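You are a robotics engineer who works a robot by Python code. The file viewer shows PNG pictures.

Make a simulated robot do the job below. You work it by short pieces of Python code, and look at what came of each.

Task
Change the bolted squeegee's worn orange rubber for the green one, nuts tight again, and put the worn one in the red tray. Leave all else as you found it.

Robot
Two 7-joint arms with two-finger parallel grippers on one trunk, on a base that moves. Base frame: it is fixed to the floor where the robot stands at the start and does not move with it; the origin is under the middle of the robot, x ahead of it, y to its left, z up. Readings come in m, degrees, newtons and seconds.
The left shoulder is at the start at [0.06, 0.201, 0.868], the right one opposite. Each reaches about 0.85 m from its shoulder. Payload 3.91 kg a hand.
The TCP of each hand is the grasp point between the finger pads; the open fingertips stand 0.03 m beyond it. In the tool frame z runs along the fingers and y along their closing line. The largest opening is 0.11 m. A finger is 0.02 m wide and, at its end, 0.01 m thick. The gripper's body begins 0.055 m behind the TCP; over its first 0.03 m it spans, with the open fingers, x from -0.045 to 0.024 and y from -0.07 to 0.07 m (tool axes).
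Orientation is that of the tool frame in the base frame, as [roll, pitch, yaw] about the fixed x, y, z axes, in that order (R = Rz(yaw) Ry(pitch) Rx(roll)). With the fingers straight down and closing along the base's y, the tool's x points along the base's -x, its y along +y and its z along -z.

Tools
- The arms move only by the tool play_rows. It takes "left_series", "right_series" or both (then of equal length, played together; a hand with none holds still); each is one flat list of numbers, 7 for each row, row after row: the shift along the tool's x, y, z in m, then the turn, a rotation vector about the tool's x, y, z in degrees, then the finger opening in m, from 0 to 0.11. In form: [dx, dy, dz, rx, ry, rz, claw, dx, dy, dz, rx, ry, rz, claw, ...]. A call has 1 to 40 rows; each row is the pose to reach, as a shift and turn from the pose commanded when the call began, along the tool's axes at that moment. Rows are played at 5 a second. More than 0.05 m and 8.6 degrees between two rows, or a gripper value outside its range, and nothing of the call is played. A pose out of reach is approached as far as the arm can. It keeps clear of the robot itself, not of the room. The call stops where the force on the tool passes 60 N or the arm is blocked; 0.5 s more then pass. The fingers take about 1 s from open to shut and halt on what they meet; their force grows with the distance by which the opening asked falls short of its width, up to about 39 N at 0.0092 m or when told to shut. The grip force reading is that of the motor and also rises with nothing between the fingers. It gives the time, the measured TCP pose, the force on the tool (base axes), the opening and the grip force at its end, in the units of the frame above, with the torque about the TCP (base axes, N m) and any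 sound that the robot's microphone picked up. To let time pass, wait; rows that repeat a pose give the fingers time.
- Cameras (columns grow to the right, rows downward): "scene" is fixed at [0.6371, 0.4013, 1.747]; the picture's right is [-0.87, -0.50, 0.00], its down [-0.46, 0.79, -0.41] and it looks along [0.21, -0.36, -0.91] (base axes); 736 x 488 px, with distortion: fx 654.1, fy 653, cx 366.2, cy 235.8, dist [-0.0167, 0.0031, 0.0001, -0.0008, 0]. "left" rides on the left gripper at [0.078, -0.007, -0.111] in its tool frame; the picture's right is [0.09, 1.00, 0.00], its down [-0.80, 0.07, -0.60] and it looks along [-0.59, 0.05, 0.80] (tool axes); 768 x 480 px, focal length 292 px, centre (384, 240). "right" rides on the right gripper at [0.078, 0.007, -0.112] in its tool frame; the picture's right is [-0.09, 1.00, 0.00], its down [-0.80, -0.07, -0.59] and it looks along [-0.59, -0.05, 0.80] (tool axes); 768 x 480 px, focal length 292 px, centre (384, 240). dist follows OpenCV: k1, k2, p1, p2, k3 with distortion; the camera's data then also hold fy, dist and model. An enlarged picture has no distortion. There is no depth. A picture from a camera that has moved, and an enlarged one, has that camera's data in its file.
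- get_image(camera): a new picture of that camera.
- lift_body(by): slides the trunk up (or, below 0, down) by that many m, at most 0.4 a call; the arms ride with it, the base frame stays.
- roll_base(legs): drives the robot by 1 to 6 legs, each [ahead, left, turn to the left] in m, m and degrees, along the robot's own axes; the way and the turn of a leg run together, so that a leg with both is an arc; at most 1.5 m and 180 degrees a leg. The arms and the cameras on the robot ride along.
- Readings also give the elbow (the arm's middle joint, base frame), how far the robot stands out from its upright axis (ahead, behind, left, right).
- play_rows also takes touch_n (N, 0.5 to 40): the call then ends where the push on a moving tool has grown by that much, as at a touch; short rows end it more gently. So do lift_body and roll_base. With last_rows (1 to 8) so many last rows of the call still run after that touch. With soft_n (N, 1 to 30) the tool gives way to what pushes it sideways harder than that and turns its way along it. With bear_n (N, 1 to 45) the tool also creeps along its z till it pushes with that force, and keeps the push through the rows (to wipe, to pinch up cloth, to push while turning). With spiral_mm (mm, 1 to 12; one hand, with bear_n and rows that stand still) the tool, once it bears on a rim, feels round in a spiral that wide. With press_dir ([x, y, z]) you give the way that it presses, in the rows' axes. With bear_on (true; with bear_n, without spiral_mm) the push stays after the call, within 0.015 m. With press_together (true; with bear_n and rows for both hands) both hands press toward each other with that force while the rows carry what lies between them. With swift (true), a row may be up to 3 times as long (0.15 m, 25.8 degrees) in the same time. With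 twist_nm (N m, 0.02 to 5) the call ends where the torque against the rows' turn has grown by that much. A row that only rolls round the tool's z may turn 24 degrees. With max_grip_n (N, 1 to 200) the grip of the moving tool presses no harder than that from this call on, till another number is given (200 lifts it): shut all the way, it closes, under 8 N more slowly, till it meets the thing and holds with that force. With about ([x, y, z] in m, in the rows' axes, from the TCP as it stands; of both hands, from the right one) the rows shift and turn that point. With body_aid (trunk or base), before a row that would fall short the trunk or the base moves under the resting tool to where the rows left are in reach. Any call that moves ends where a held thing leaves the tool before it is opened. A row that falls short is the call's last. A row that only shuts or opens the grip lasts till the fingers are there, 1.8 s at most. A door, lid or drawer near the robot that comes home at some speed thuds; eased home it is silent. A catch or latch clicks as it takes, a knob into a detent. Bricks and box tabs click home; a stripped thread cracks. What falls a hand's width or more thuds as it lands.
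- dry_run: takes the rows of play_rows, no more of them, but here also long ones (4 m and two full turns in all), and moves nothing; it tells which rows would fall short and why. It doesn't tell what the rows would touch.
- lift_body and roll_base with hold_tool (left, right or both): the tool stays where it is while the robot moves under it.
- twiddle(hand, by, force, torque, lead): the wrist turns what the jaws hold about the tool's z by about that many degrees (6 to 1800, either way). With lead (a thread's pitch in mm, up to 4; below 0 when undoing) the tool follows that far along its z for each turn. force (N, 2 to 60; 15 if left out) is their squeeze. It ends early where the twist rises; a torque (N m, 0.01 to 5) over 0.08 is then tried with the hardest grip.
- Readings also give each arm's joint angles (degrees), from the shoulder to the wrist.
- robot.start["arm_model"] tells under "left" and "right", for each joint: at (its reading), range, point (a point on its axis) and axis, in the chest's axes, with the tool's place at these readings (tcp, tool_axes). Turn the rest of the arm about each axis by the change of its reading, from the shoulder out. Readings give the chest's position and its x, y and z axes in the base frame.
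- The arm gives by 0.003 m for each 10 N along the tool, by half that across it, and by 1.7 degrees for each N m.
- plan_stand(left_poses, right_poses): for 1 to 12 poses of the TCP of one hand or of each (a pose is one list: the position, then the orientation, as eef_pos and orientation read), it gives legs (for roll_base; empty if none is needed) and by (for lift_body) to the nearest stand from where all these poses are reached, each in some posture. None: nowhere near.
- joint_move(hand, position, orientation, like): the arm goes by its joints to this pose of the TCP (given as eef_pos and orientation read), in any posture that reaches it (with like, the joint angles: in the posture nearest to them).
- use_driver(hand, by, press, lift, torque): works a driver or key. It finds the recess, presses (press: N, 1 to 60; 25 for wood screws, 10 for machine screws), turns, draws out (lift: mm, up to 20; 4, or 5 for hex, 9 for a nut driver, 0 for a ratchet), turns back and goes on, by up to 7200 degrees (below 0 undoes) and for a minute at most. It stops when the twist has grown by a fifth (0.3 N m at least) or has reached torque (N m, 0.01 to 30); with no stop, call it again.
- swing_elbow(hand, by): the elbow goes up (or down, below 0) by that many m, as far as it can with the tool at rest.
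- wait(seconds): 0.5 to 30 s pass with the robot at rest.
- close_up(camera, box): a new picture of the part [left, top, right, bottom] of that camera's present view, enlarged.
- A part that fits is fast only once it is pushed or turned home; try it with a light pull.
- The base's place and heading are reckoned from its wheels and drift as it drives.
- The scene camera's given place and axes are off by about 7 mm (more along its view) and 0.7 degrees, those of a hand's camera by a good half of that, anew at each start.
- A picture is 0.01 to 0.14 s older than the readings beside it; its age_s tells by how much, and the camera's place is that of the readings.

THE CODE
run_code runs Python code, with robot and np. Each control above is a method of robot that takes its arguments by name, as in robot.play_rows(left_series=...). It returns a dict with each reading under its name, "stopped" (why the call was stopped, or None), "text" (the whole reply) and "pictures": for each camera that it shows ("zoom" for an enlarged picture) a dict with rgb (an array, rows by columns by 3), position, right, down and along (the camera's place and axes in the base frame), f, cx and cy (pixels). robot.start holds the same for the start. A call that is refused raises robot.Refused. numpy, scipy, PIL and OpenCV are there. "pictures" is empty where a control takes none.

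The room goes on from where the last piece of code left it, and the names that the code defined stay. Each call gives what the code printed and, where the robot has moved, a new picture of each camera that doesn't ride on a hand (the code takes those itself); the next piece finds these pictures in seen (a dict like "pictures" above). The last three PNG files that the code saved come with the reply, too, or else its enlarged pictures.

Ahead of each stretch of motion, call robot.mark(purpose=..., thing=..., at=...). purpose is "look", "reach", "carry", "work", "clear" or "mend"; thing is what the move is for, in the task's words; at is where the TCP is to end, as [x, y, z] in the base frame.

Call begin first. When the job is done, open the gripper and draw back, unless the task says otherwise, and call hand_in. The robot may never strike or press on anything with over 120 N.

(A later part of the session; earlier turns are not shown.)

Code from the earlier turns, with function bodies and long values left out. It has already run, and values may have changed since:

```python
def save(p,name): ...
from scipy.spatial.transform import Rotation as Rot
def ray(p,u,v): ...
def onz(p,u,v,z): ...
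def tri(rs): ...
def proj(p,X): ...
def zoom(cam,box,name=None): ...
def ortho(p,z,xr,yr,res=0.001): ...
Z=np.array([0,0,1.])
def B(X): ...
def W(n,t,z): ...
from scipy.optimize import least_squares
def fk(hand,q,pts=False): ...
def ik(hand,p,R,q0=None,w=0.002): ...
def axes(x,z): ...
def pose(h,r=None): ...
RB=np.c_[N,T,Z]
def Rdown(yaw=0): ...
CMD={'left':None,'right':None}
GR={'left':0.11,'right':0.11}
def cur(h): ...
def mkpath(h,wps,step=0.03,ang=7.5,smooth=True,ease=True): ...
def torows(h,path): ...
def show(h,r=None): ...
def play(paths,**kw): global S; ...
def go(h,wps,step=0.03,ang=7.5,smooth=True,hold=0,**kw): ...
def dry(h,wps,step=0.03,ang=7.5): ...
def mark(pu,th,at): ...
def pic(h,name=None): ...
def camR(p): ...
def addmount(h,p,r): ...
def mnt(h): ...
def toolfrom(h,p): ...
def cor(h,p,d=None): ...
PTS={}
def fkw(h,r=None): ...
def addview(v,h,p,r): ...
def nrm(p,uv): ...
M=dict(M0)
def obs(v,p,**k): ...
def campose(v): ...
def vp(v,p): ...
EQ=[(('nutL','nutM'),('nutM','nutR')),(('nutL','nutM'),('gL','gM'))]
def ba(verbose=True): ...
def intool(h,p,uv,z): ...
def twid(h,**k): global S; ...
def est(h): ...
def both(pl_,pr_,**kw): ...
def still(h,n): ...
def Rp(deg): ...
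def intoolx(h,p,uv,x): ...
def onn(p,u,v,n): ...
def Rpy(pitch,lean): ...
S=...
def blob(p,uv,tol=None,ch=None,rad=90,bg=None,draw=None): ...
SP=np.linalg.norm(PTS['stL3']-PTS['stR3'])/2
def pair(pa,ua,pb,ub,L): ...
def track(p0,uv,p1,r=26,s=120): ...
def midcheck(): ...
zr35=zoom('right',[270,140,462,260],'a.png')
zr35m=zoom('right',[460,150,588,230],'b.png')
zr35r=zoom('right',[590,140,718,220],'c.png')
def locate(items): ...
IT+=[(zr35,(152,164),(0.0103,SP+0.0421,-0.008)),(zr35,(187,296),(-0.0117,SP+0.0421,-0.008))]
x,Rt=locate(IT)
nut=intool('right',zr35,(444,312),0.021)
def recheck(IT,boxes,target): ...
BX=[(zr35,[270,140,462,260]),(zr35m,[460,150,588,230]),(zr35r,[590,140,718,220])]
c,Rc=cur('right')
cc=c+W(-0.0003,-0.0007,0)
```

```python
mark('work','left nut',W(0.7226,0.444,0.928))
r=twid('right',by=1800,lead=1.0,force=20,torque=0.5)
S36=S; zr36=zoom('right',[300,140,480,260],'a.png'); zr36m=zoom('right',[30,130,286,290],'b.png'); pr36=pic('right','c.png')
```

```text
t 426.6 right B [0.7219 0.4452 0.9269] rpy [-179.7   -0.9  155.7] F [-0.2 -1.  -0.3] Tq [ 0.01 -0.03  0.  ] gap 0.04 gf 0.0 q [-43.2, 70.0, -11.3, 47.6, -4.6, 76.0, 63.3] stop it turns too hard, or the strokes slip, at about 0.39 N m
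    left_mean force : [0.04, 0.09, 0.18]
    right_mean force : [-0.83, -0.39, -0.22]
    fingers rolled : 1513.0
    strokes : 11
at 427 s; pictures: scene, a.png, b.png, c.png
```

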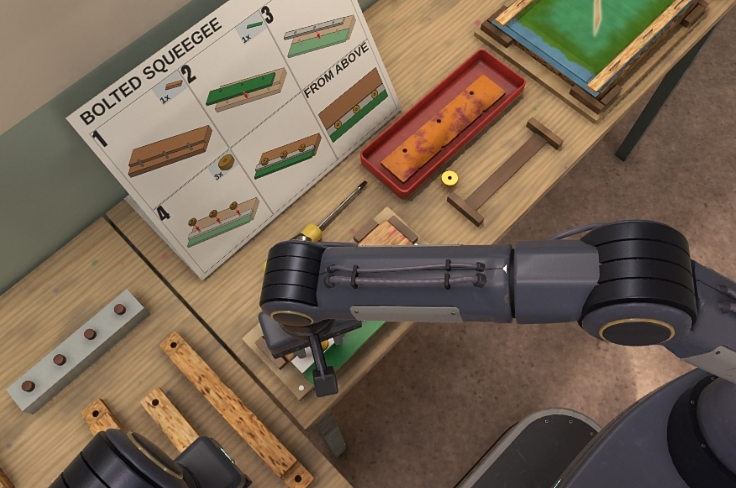

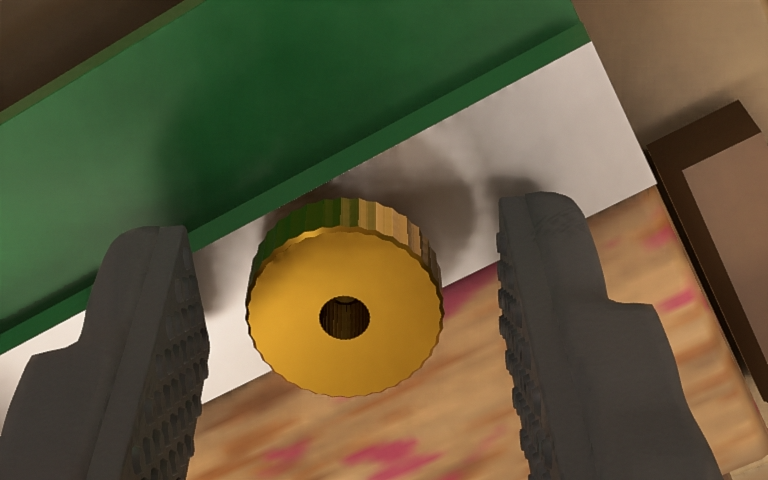

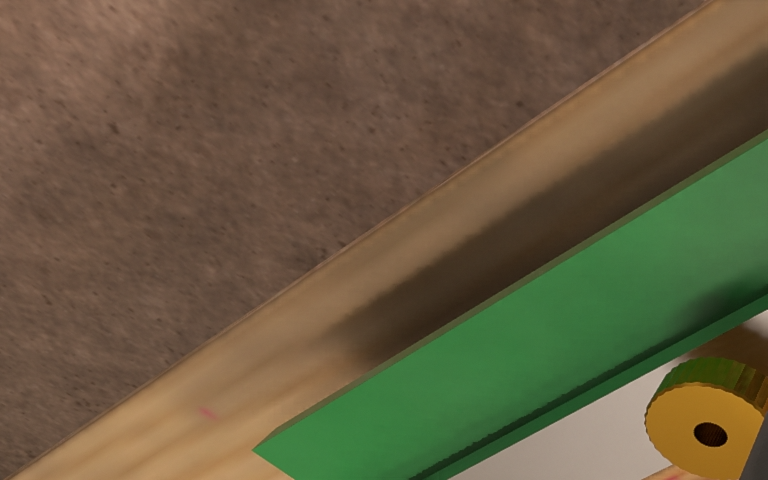

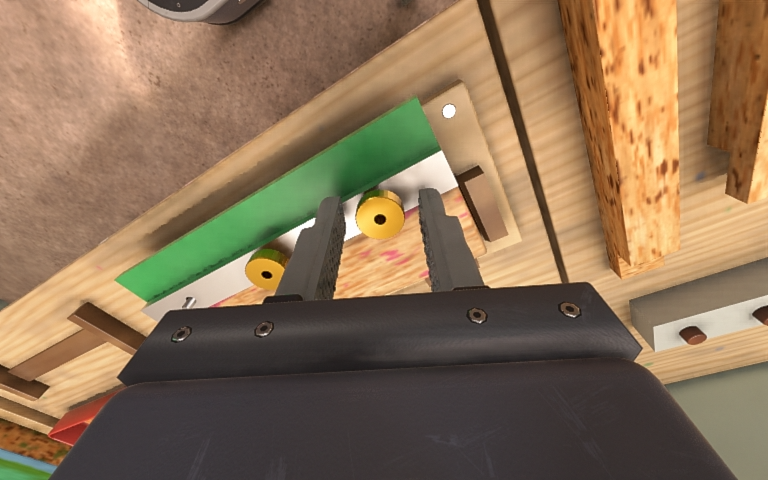

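```python
t,R=est('right'); CMD['right']=(t,R); c=t; GR['right']=0.038
mark('reach','third nut',W(0.777,0.1205,0.886))
go('right',[(c+0.03*Z,Rdown(-17),None),(W(0.728,0.41,0.965),Rdown(15),None),(W(0.775,0.135,0.958),Rdown(162),None),(W(0.777,0.1205,0.92),Rdown(180),0.037)],step=0.02,ang=8.4)
S37=S; zr37=zoom('right',[300,140,480,260],'a.png'); zoom('left',[40,100,296,260],'b.png')
```

```text
t 432.8 right B [0.7768 0.1188 0.9199] rpy [180.    0.   -0.2] F [0.3 0.1 0.5] Tq [ 0.01 -0.03 -0.01] gap 0.0368 gf 0.1 q [5.8, 49.5, 23.8, 71.1, -40.1, 71.3, -153.4] stop None
    right joints allow a turn about the tool's z of : [360.0, -20.0]
at 433 s; pictures: scene, a.png, b.png
```

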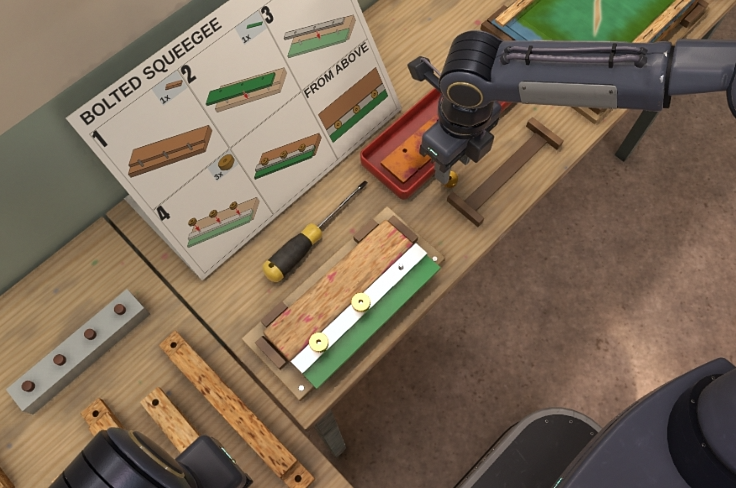

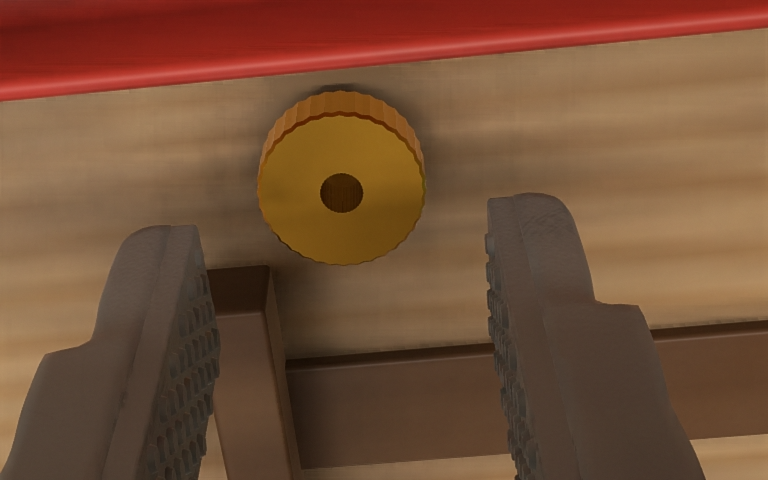

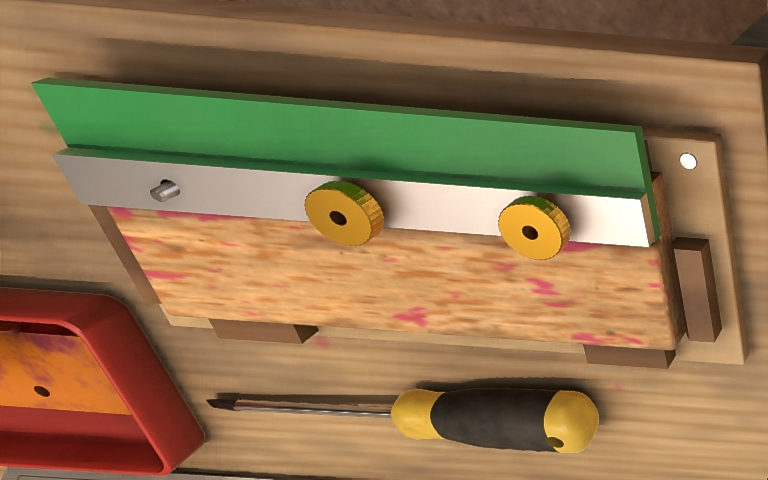

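```python
t,R=est('right'); d=intool('right',zr37,(342,193),t[2]-0.8648); tg=t+R@d; tg[2]=0.8858; print(d,B(tg))
go('right',[(tg,None,0.034)],step=0.011)
go('right',[(None,None,0.0205)])
if 0.024<S['right_finger_gap']<0.0265:
    c,Rc=cur('right')
    mark('carry','third nut',W(0.722,0.288,0.932))
    go('right',[(c+0.035*Z,None,None),(W(0.772,0.14,0.955),None,None),(W(0.7245,0.277,0.962),None,None),(W(0.722,0.2878,0.953),None,None),(W(0.722,0.2878,0.940),None,None)],step=0.018)
S38=S; zr38=zoom('right',[300,140,492,260],'a.png'); zr38m=zoom('right',[180,175,308,255],'b.png'); zr38l=zoom('right',[30,185,158,265],'c.png')
```

```text
[ 0.0005 -0.0011  0.0547] [0.7773 0.1202 0.8858]
t 434.4 right B [0.7769 0.1188 0.8866] rpy [180.    0.1  -0.2] F [ 0.9 -0.7 -0.7] Tq [ 0.05 -0.01 -0.01] gap 0.0336 gf 0.0 q [6.6, 52.2, 22.7, 72.4, -41.3, 67.4, -152.6] stop None
    right joints allow a turn about the tool's z of : [360.0, -20.0]
t 435.2 right B [0.7771 0.1183 0.8869] rpy [-179.7   -0.2   -0.2] F [ 0.4 -0.1 -0.3] Tq [-0.02  0.01 -0.01] gap 0.025 gf 16.5 q [6.9, 52.0, 22.8, 72.7, -41.3, 66.9, -152.7] stop None
    left_mean force : [-0.03, -0.1, 0.21]
    right_mean force : [-0.06, 0.08, -0.17]
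    right joints allow a turn about the tool's z of : [360.0, -20.0]
t 438.7 right B [0.7221 0.2878 0.9404] rpy [-179.7   -0.2   -0.2] F [ 0.4 -0.9  0.1] Tq [-0.05 -0.01 -0.02] gap 0.025 gf 17.2 q [-12.2, 52.2, 25.0, 74.6, -38.9, 71.7, -133.1] stop None
    right joints allow a turn about the tool's z of : [360.0, -50.0]
at 439 s; pictures: scene, a.png, b.png, c.png
```

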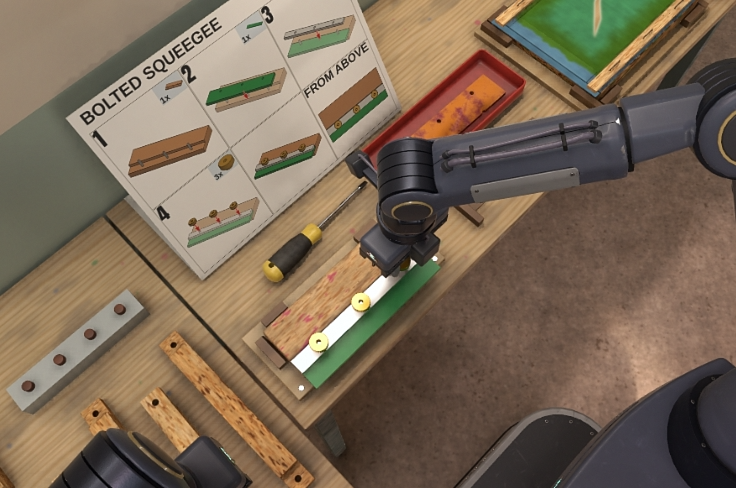

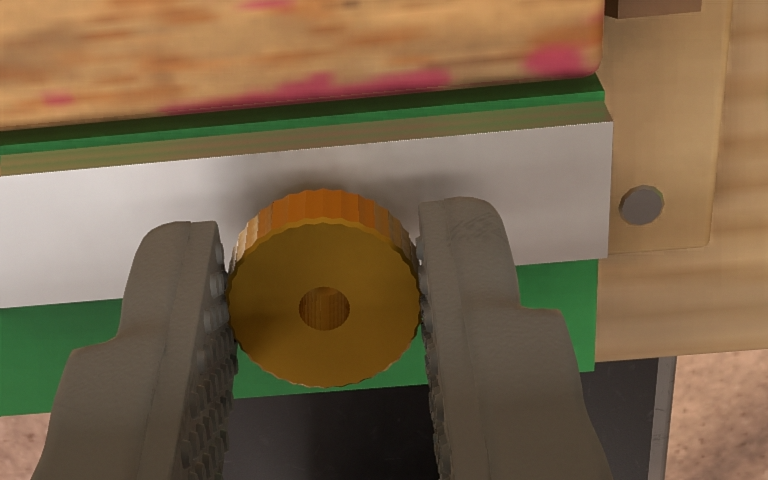

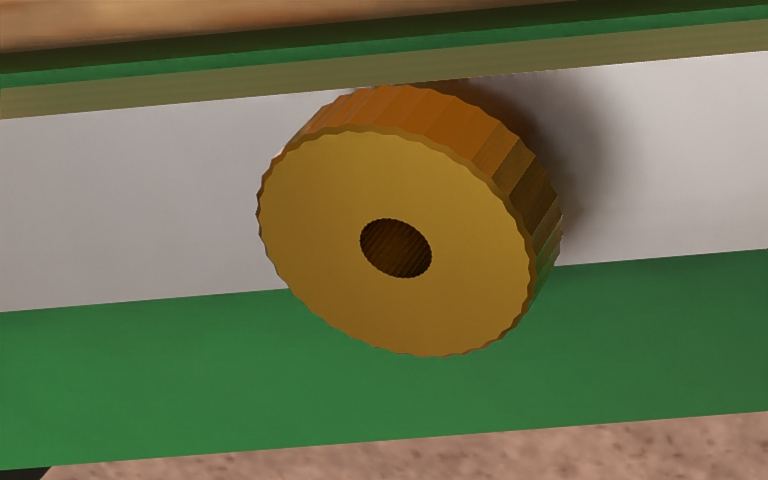

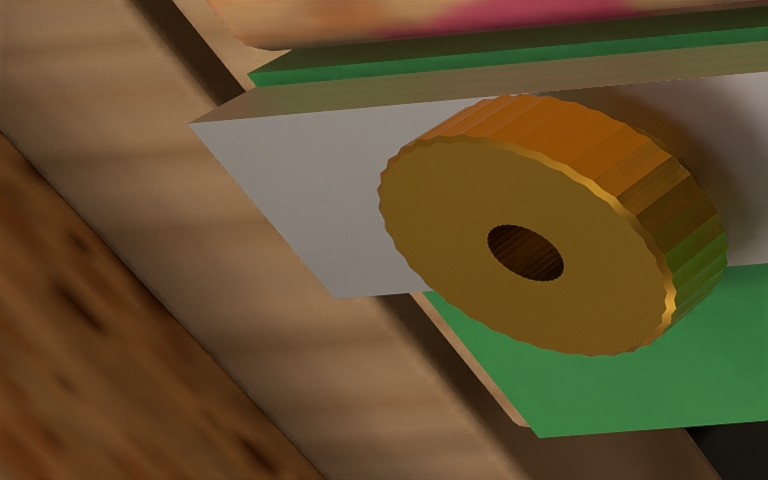

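```python
IT=[(zr38m,(396,248),(0,0,0.0073)),(zr38l,(526,253),(0,SP,0.0073)),(zr38,(613,122),(0.0103,-SP-0.0421,-0.008)),(zr38,(607,258),(-0.0117,-SP-0.0421,-0.008)),(zr38l,(189,124),(0.0103,SP+0.0421,-0.008))]
x,Rt=locate(IT); nut=intool('right',zr38,(324.5,308.5),0.021); e=x+Rt@(nut+[0,0,0.0155])-[0,-SP,0]; print(nut,e)
```

```text
tool [ 0.0004 -0.0779  0.0421] [-0.0437 -0.0171  0.0431] res [-0.2  1.4 -0.1  0.8 -0.  -0.3  0.  -0.5  0.3 -1.6 -0.5 -0.2  0.1] mid [0.7214 0.3658 0.8986]
[0.0002 0.0001 0.021 ] [ 0.0007 -0.      0.0056]
at 439 s; pictures: none, as the robot has not moved
```

```python
BX=[(zr38,[300,140,492,260]),(zr38m,[180,175,308,255]),(zr38l,[30,185,158,265])]
c,Rc=cur('right'); cc=c+W(-0.0003,0,0)
play({'right':[(cc-0.001*k*Z,Rc,0.0205) for k in (1.5,3,4,5,6,7,8,9,10,11,12,13)]},touch_n=4)
e=recheck(IT,BX,np.array([0,-SP,0]))
```

```text
t 441.1 right B [0.7204 0.2882 0.9313] rpy [-179.8   -0.1   -0.2] F [-0.7 -0.3 -1.6] Tq [ 0.01 -0.02  0.02] gap 0.025 gf 16.2 q [-12.1, 52.8, 24.6, 75.2, -39.3, 70.7, -132.7] stop stopped in row 9 (right hand): the force on the tool changed by as much as was asked; the commanded pose now lies on the row's line, as far along as the tool got
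    right joints allow a turn about the tool's z of : [360.0, -50.0]
    stopped in row 9 (right hand) : the force on the tool changed by as much as was asked; the commanded pose now lies on the row's line, as far along as the tool got
(355, 295) 0.95 (451, 302) 0.92 (622, 147) 0.98 (614, 287) 0.96 (99, 163) 0.83 tool [ 0.0005 -0.0782  0.0337] [-0.0887 -0.0038  0.3251] res [-0.1  1.9 -1.   0.2 -0.3 -0.   0.4 -0.9  1.  -1.4 -1.  -0.   0.6] mid [0.7205 0.3662 0.8982]
err [ 0.0008 -0.0004 -0.0028]
at 441 s; pictures: scene, a.png, b.png, c.png
```

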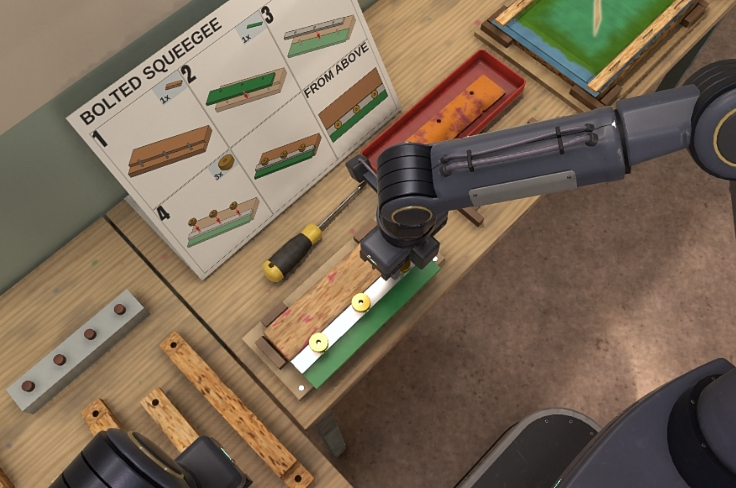

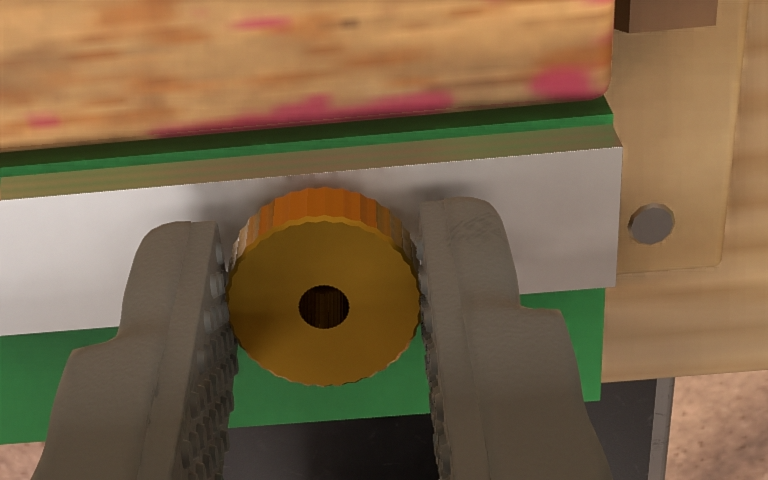

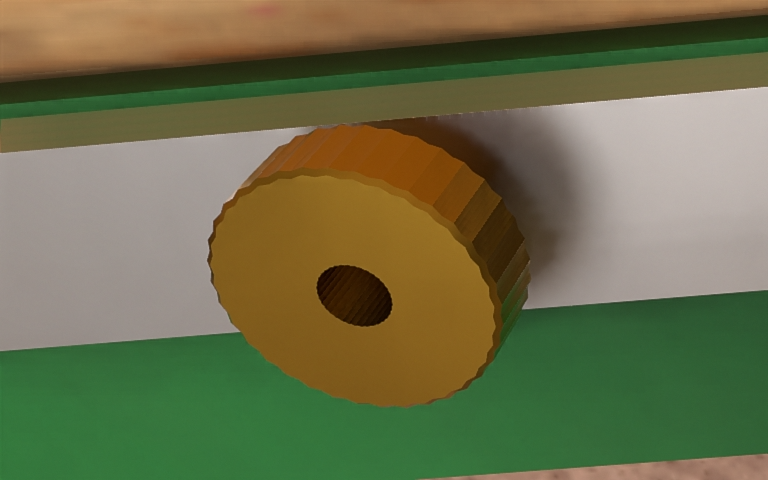

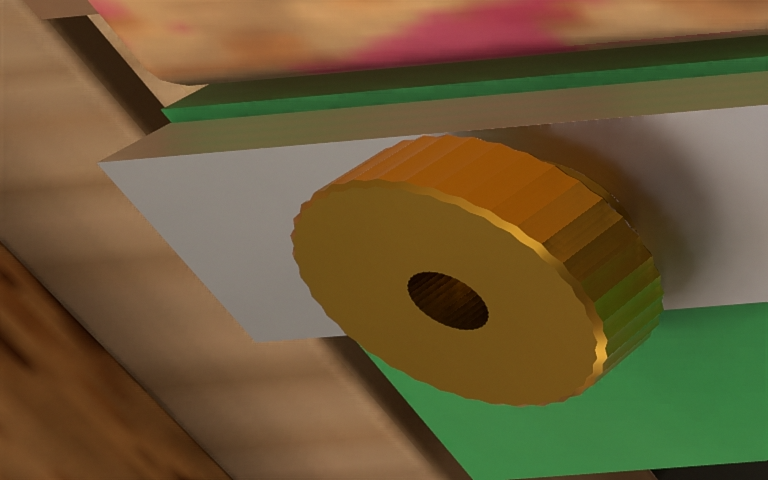

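```python
mark('work','right nut',W(0.7215,0.288,0.928))
r=twid('right',by=1800,lead=1.0,force=20,torque=0.5)
S39=S; zr39=zoom('right',[300,140,480,260],'a.png'); pr39=pic('right','c.png')
```

```text
t 501.5 right B [0.7229 0.2879 0.929 ] rpy [-179.4    0.1  159.2] F [ 0.  -0.1  0.3] Tq [-0.01 -0.    0.  ] gap 0.0386 gf 0.1 q [-34.6, 51.8, -14.2, 75.0, -8.6, 63.1, 49.3] stop the twist at the wrist rose to the torque asked for
    left_mean force : [0.07, -0.04, 0.27]
    right_mean force : [0.16, -0.33, -0.58]
    fingers rolled : 1459.0
    strokes : 10
at 502 s; pictures: scene, a.png, c.png
```

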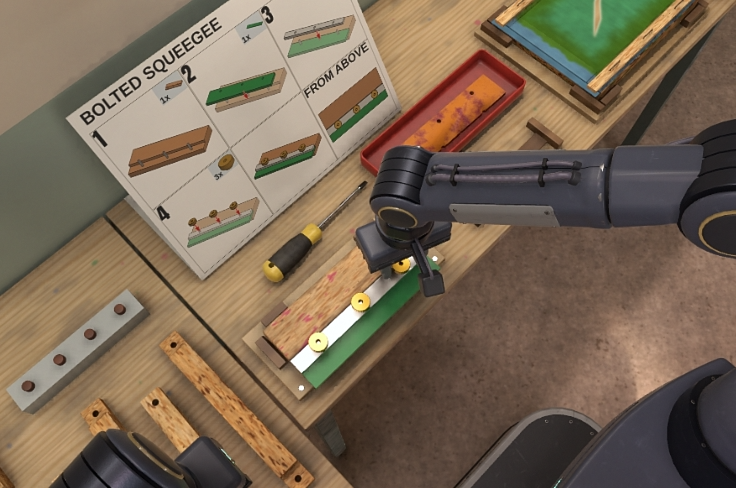

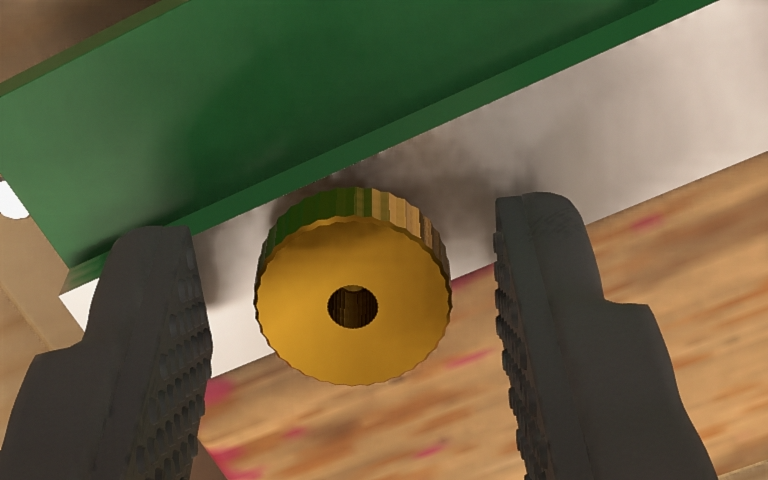

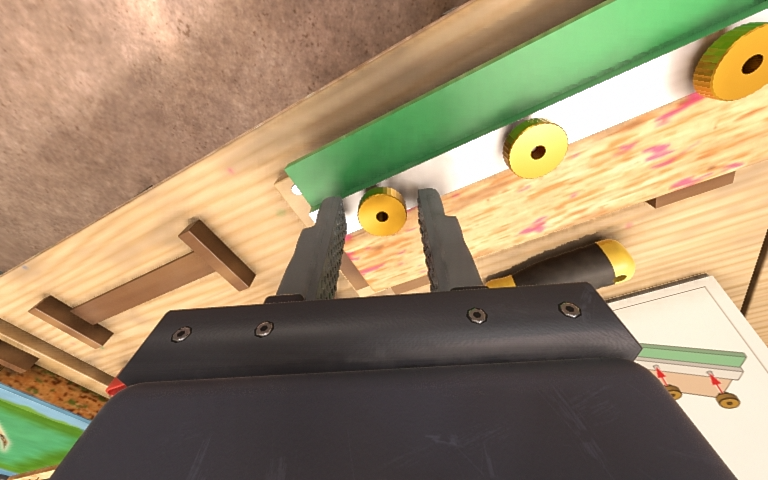

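```python
zr39m=zoom('right',[474,110,602,190],'a.png'); zr39l=zoom('right',[640,20,768,100],'b.png'); zl39=zoom('left',[60,115,280,225],'c.png')
```

```text
at 502 s; pictures: a.png, b.png, c.png
```

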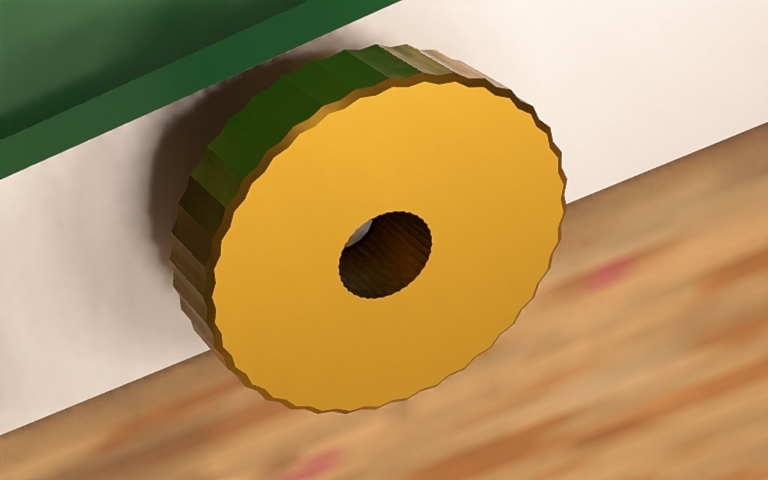

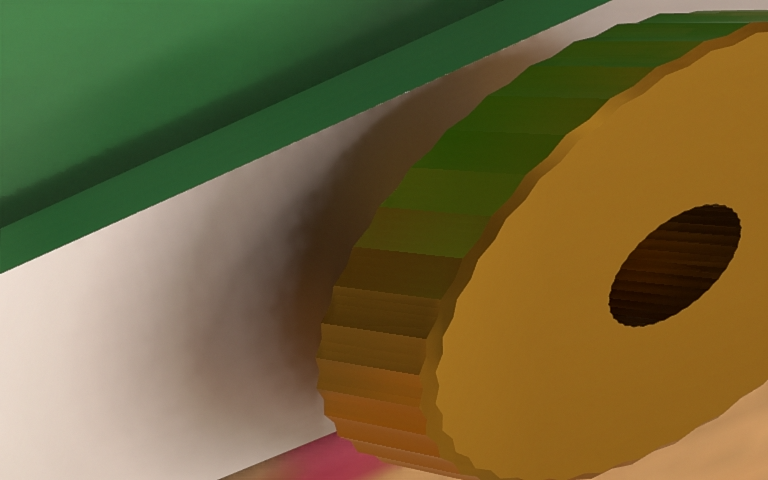

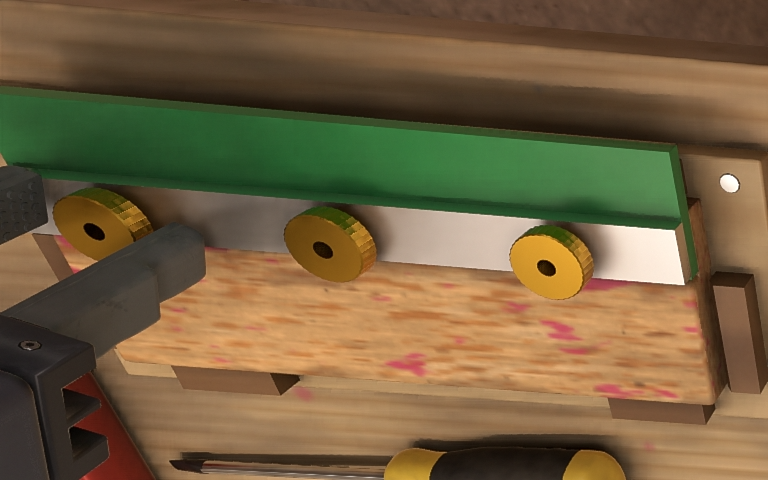

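```python
addview('r39','right',zr39,S39); addview('l39','left',zl39,S39)
obs('r39',zr39,fR=(352.7,306.5)); obs('r39',zr39m,fM=(385,254.7)); obs('r39',zr39l,fL=(675,265.5)); obs('r39',pr39,pk=(231,170))
obs('l39',zl39,fR=(94.5,231.5),fM=(323.3,249.7),fL=(546.7,267.5),scrL=(730,183.5))
EQ+=[(('stL3','stM3'),('fL','fM')),(('stL3','stM3'),('fM','fR'))]
ba(False)
for k in('fL','fM','fR','nutL','nutM','nutR'): print(k,B(PTS[k]))
```

```text
rms 0.51 mount [ 0.0004 -0.0007  0.0012 -0.0018 -0.001   0.0001] [ 0.0001  0.0019  0.0032  0.0139 -0.0024  0.0063] [ 0.0008 -0.0005]
  outlier ('l1', 'sLn') [-3.3684 -0.2515]
fL [0.7223 0.4446 0.9071]
fM [0.7221 0.3667 0.907 ]
fR [0.7217 0.2887 0.9071]
nutL [0.7219 0.4447 0.9068]
nutM [0.7218 0.3667 0.9067]
nutR [0.7217 0.2889 0.9067]
at 502 s; pictures: none, as the robot has not moved
```

```python
t,R=est('right'); CMD['right']=(t,R); c=t; GR['right']=0.039
mark('clear','bolted squeegee',W(0.60,0.20,1.10))
go('right',[(c+0.04*Z,None,0.045),(W(0.60,0.20,1.10),Rdown(0),0.11)],step=0.03)
zoom('scene',[230,190,470,410],'a.png'); zoom('scene',[350,30,590,240],'b.png'); pic('right','c.png')
```

```text
t 503.9 right B [0.5992 0.1983 1.0955] rpy [180.    0.  179.9] F [-1.2  0.3  0.3] Tq [0.03 0.01 0.  ] gap 0.1102 gf 0.1 q [-38.9, 17.4, -11.1, 92.4, -14.4, 80.4, 31.0] stop None
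    right joints allow a turn about the tool's z of : [150.0, -210.0]
at 504 s; pictures: scene, a.png, b.png, c.png
```

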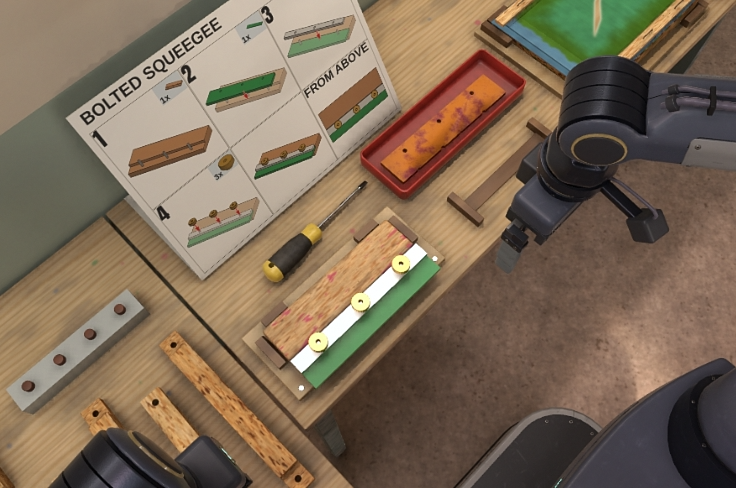

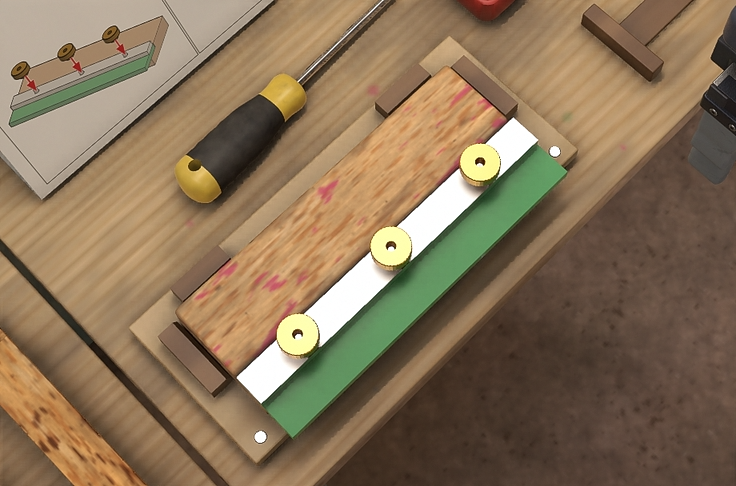

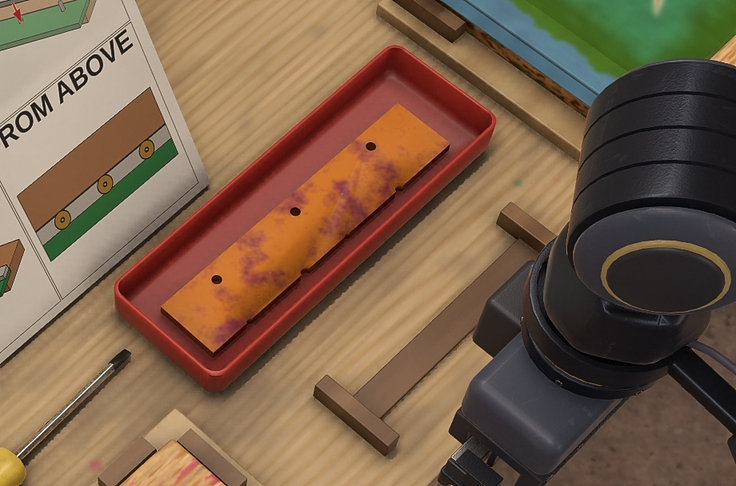

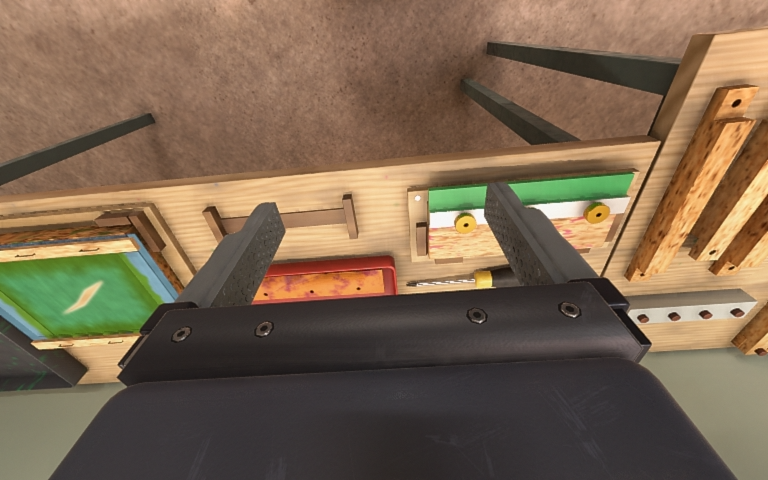

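Request:
hand_in()

```text
Handed in.
```

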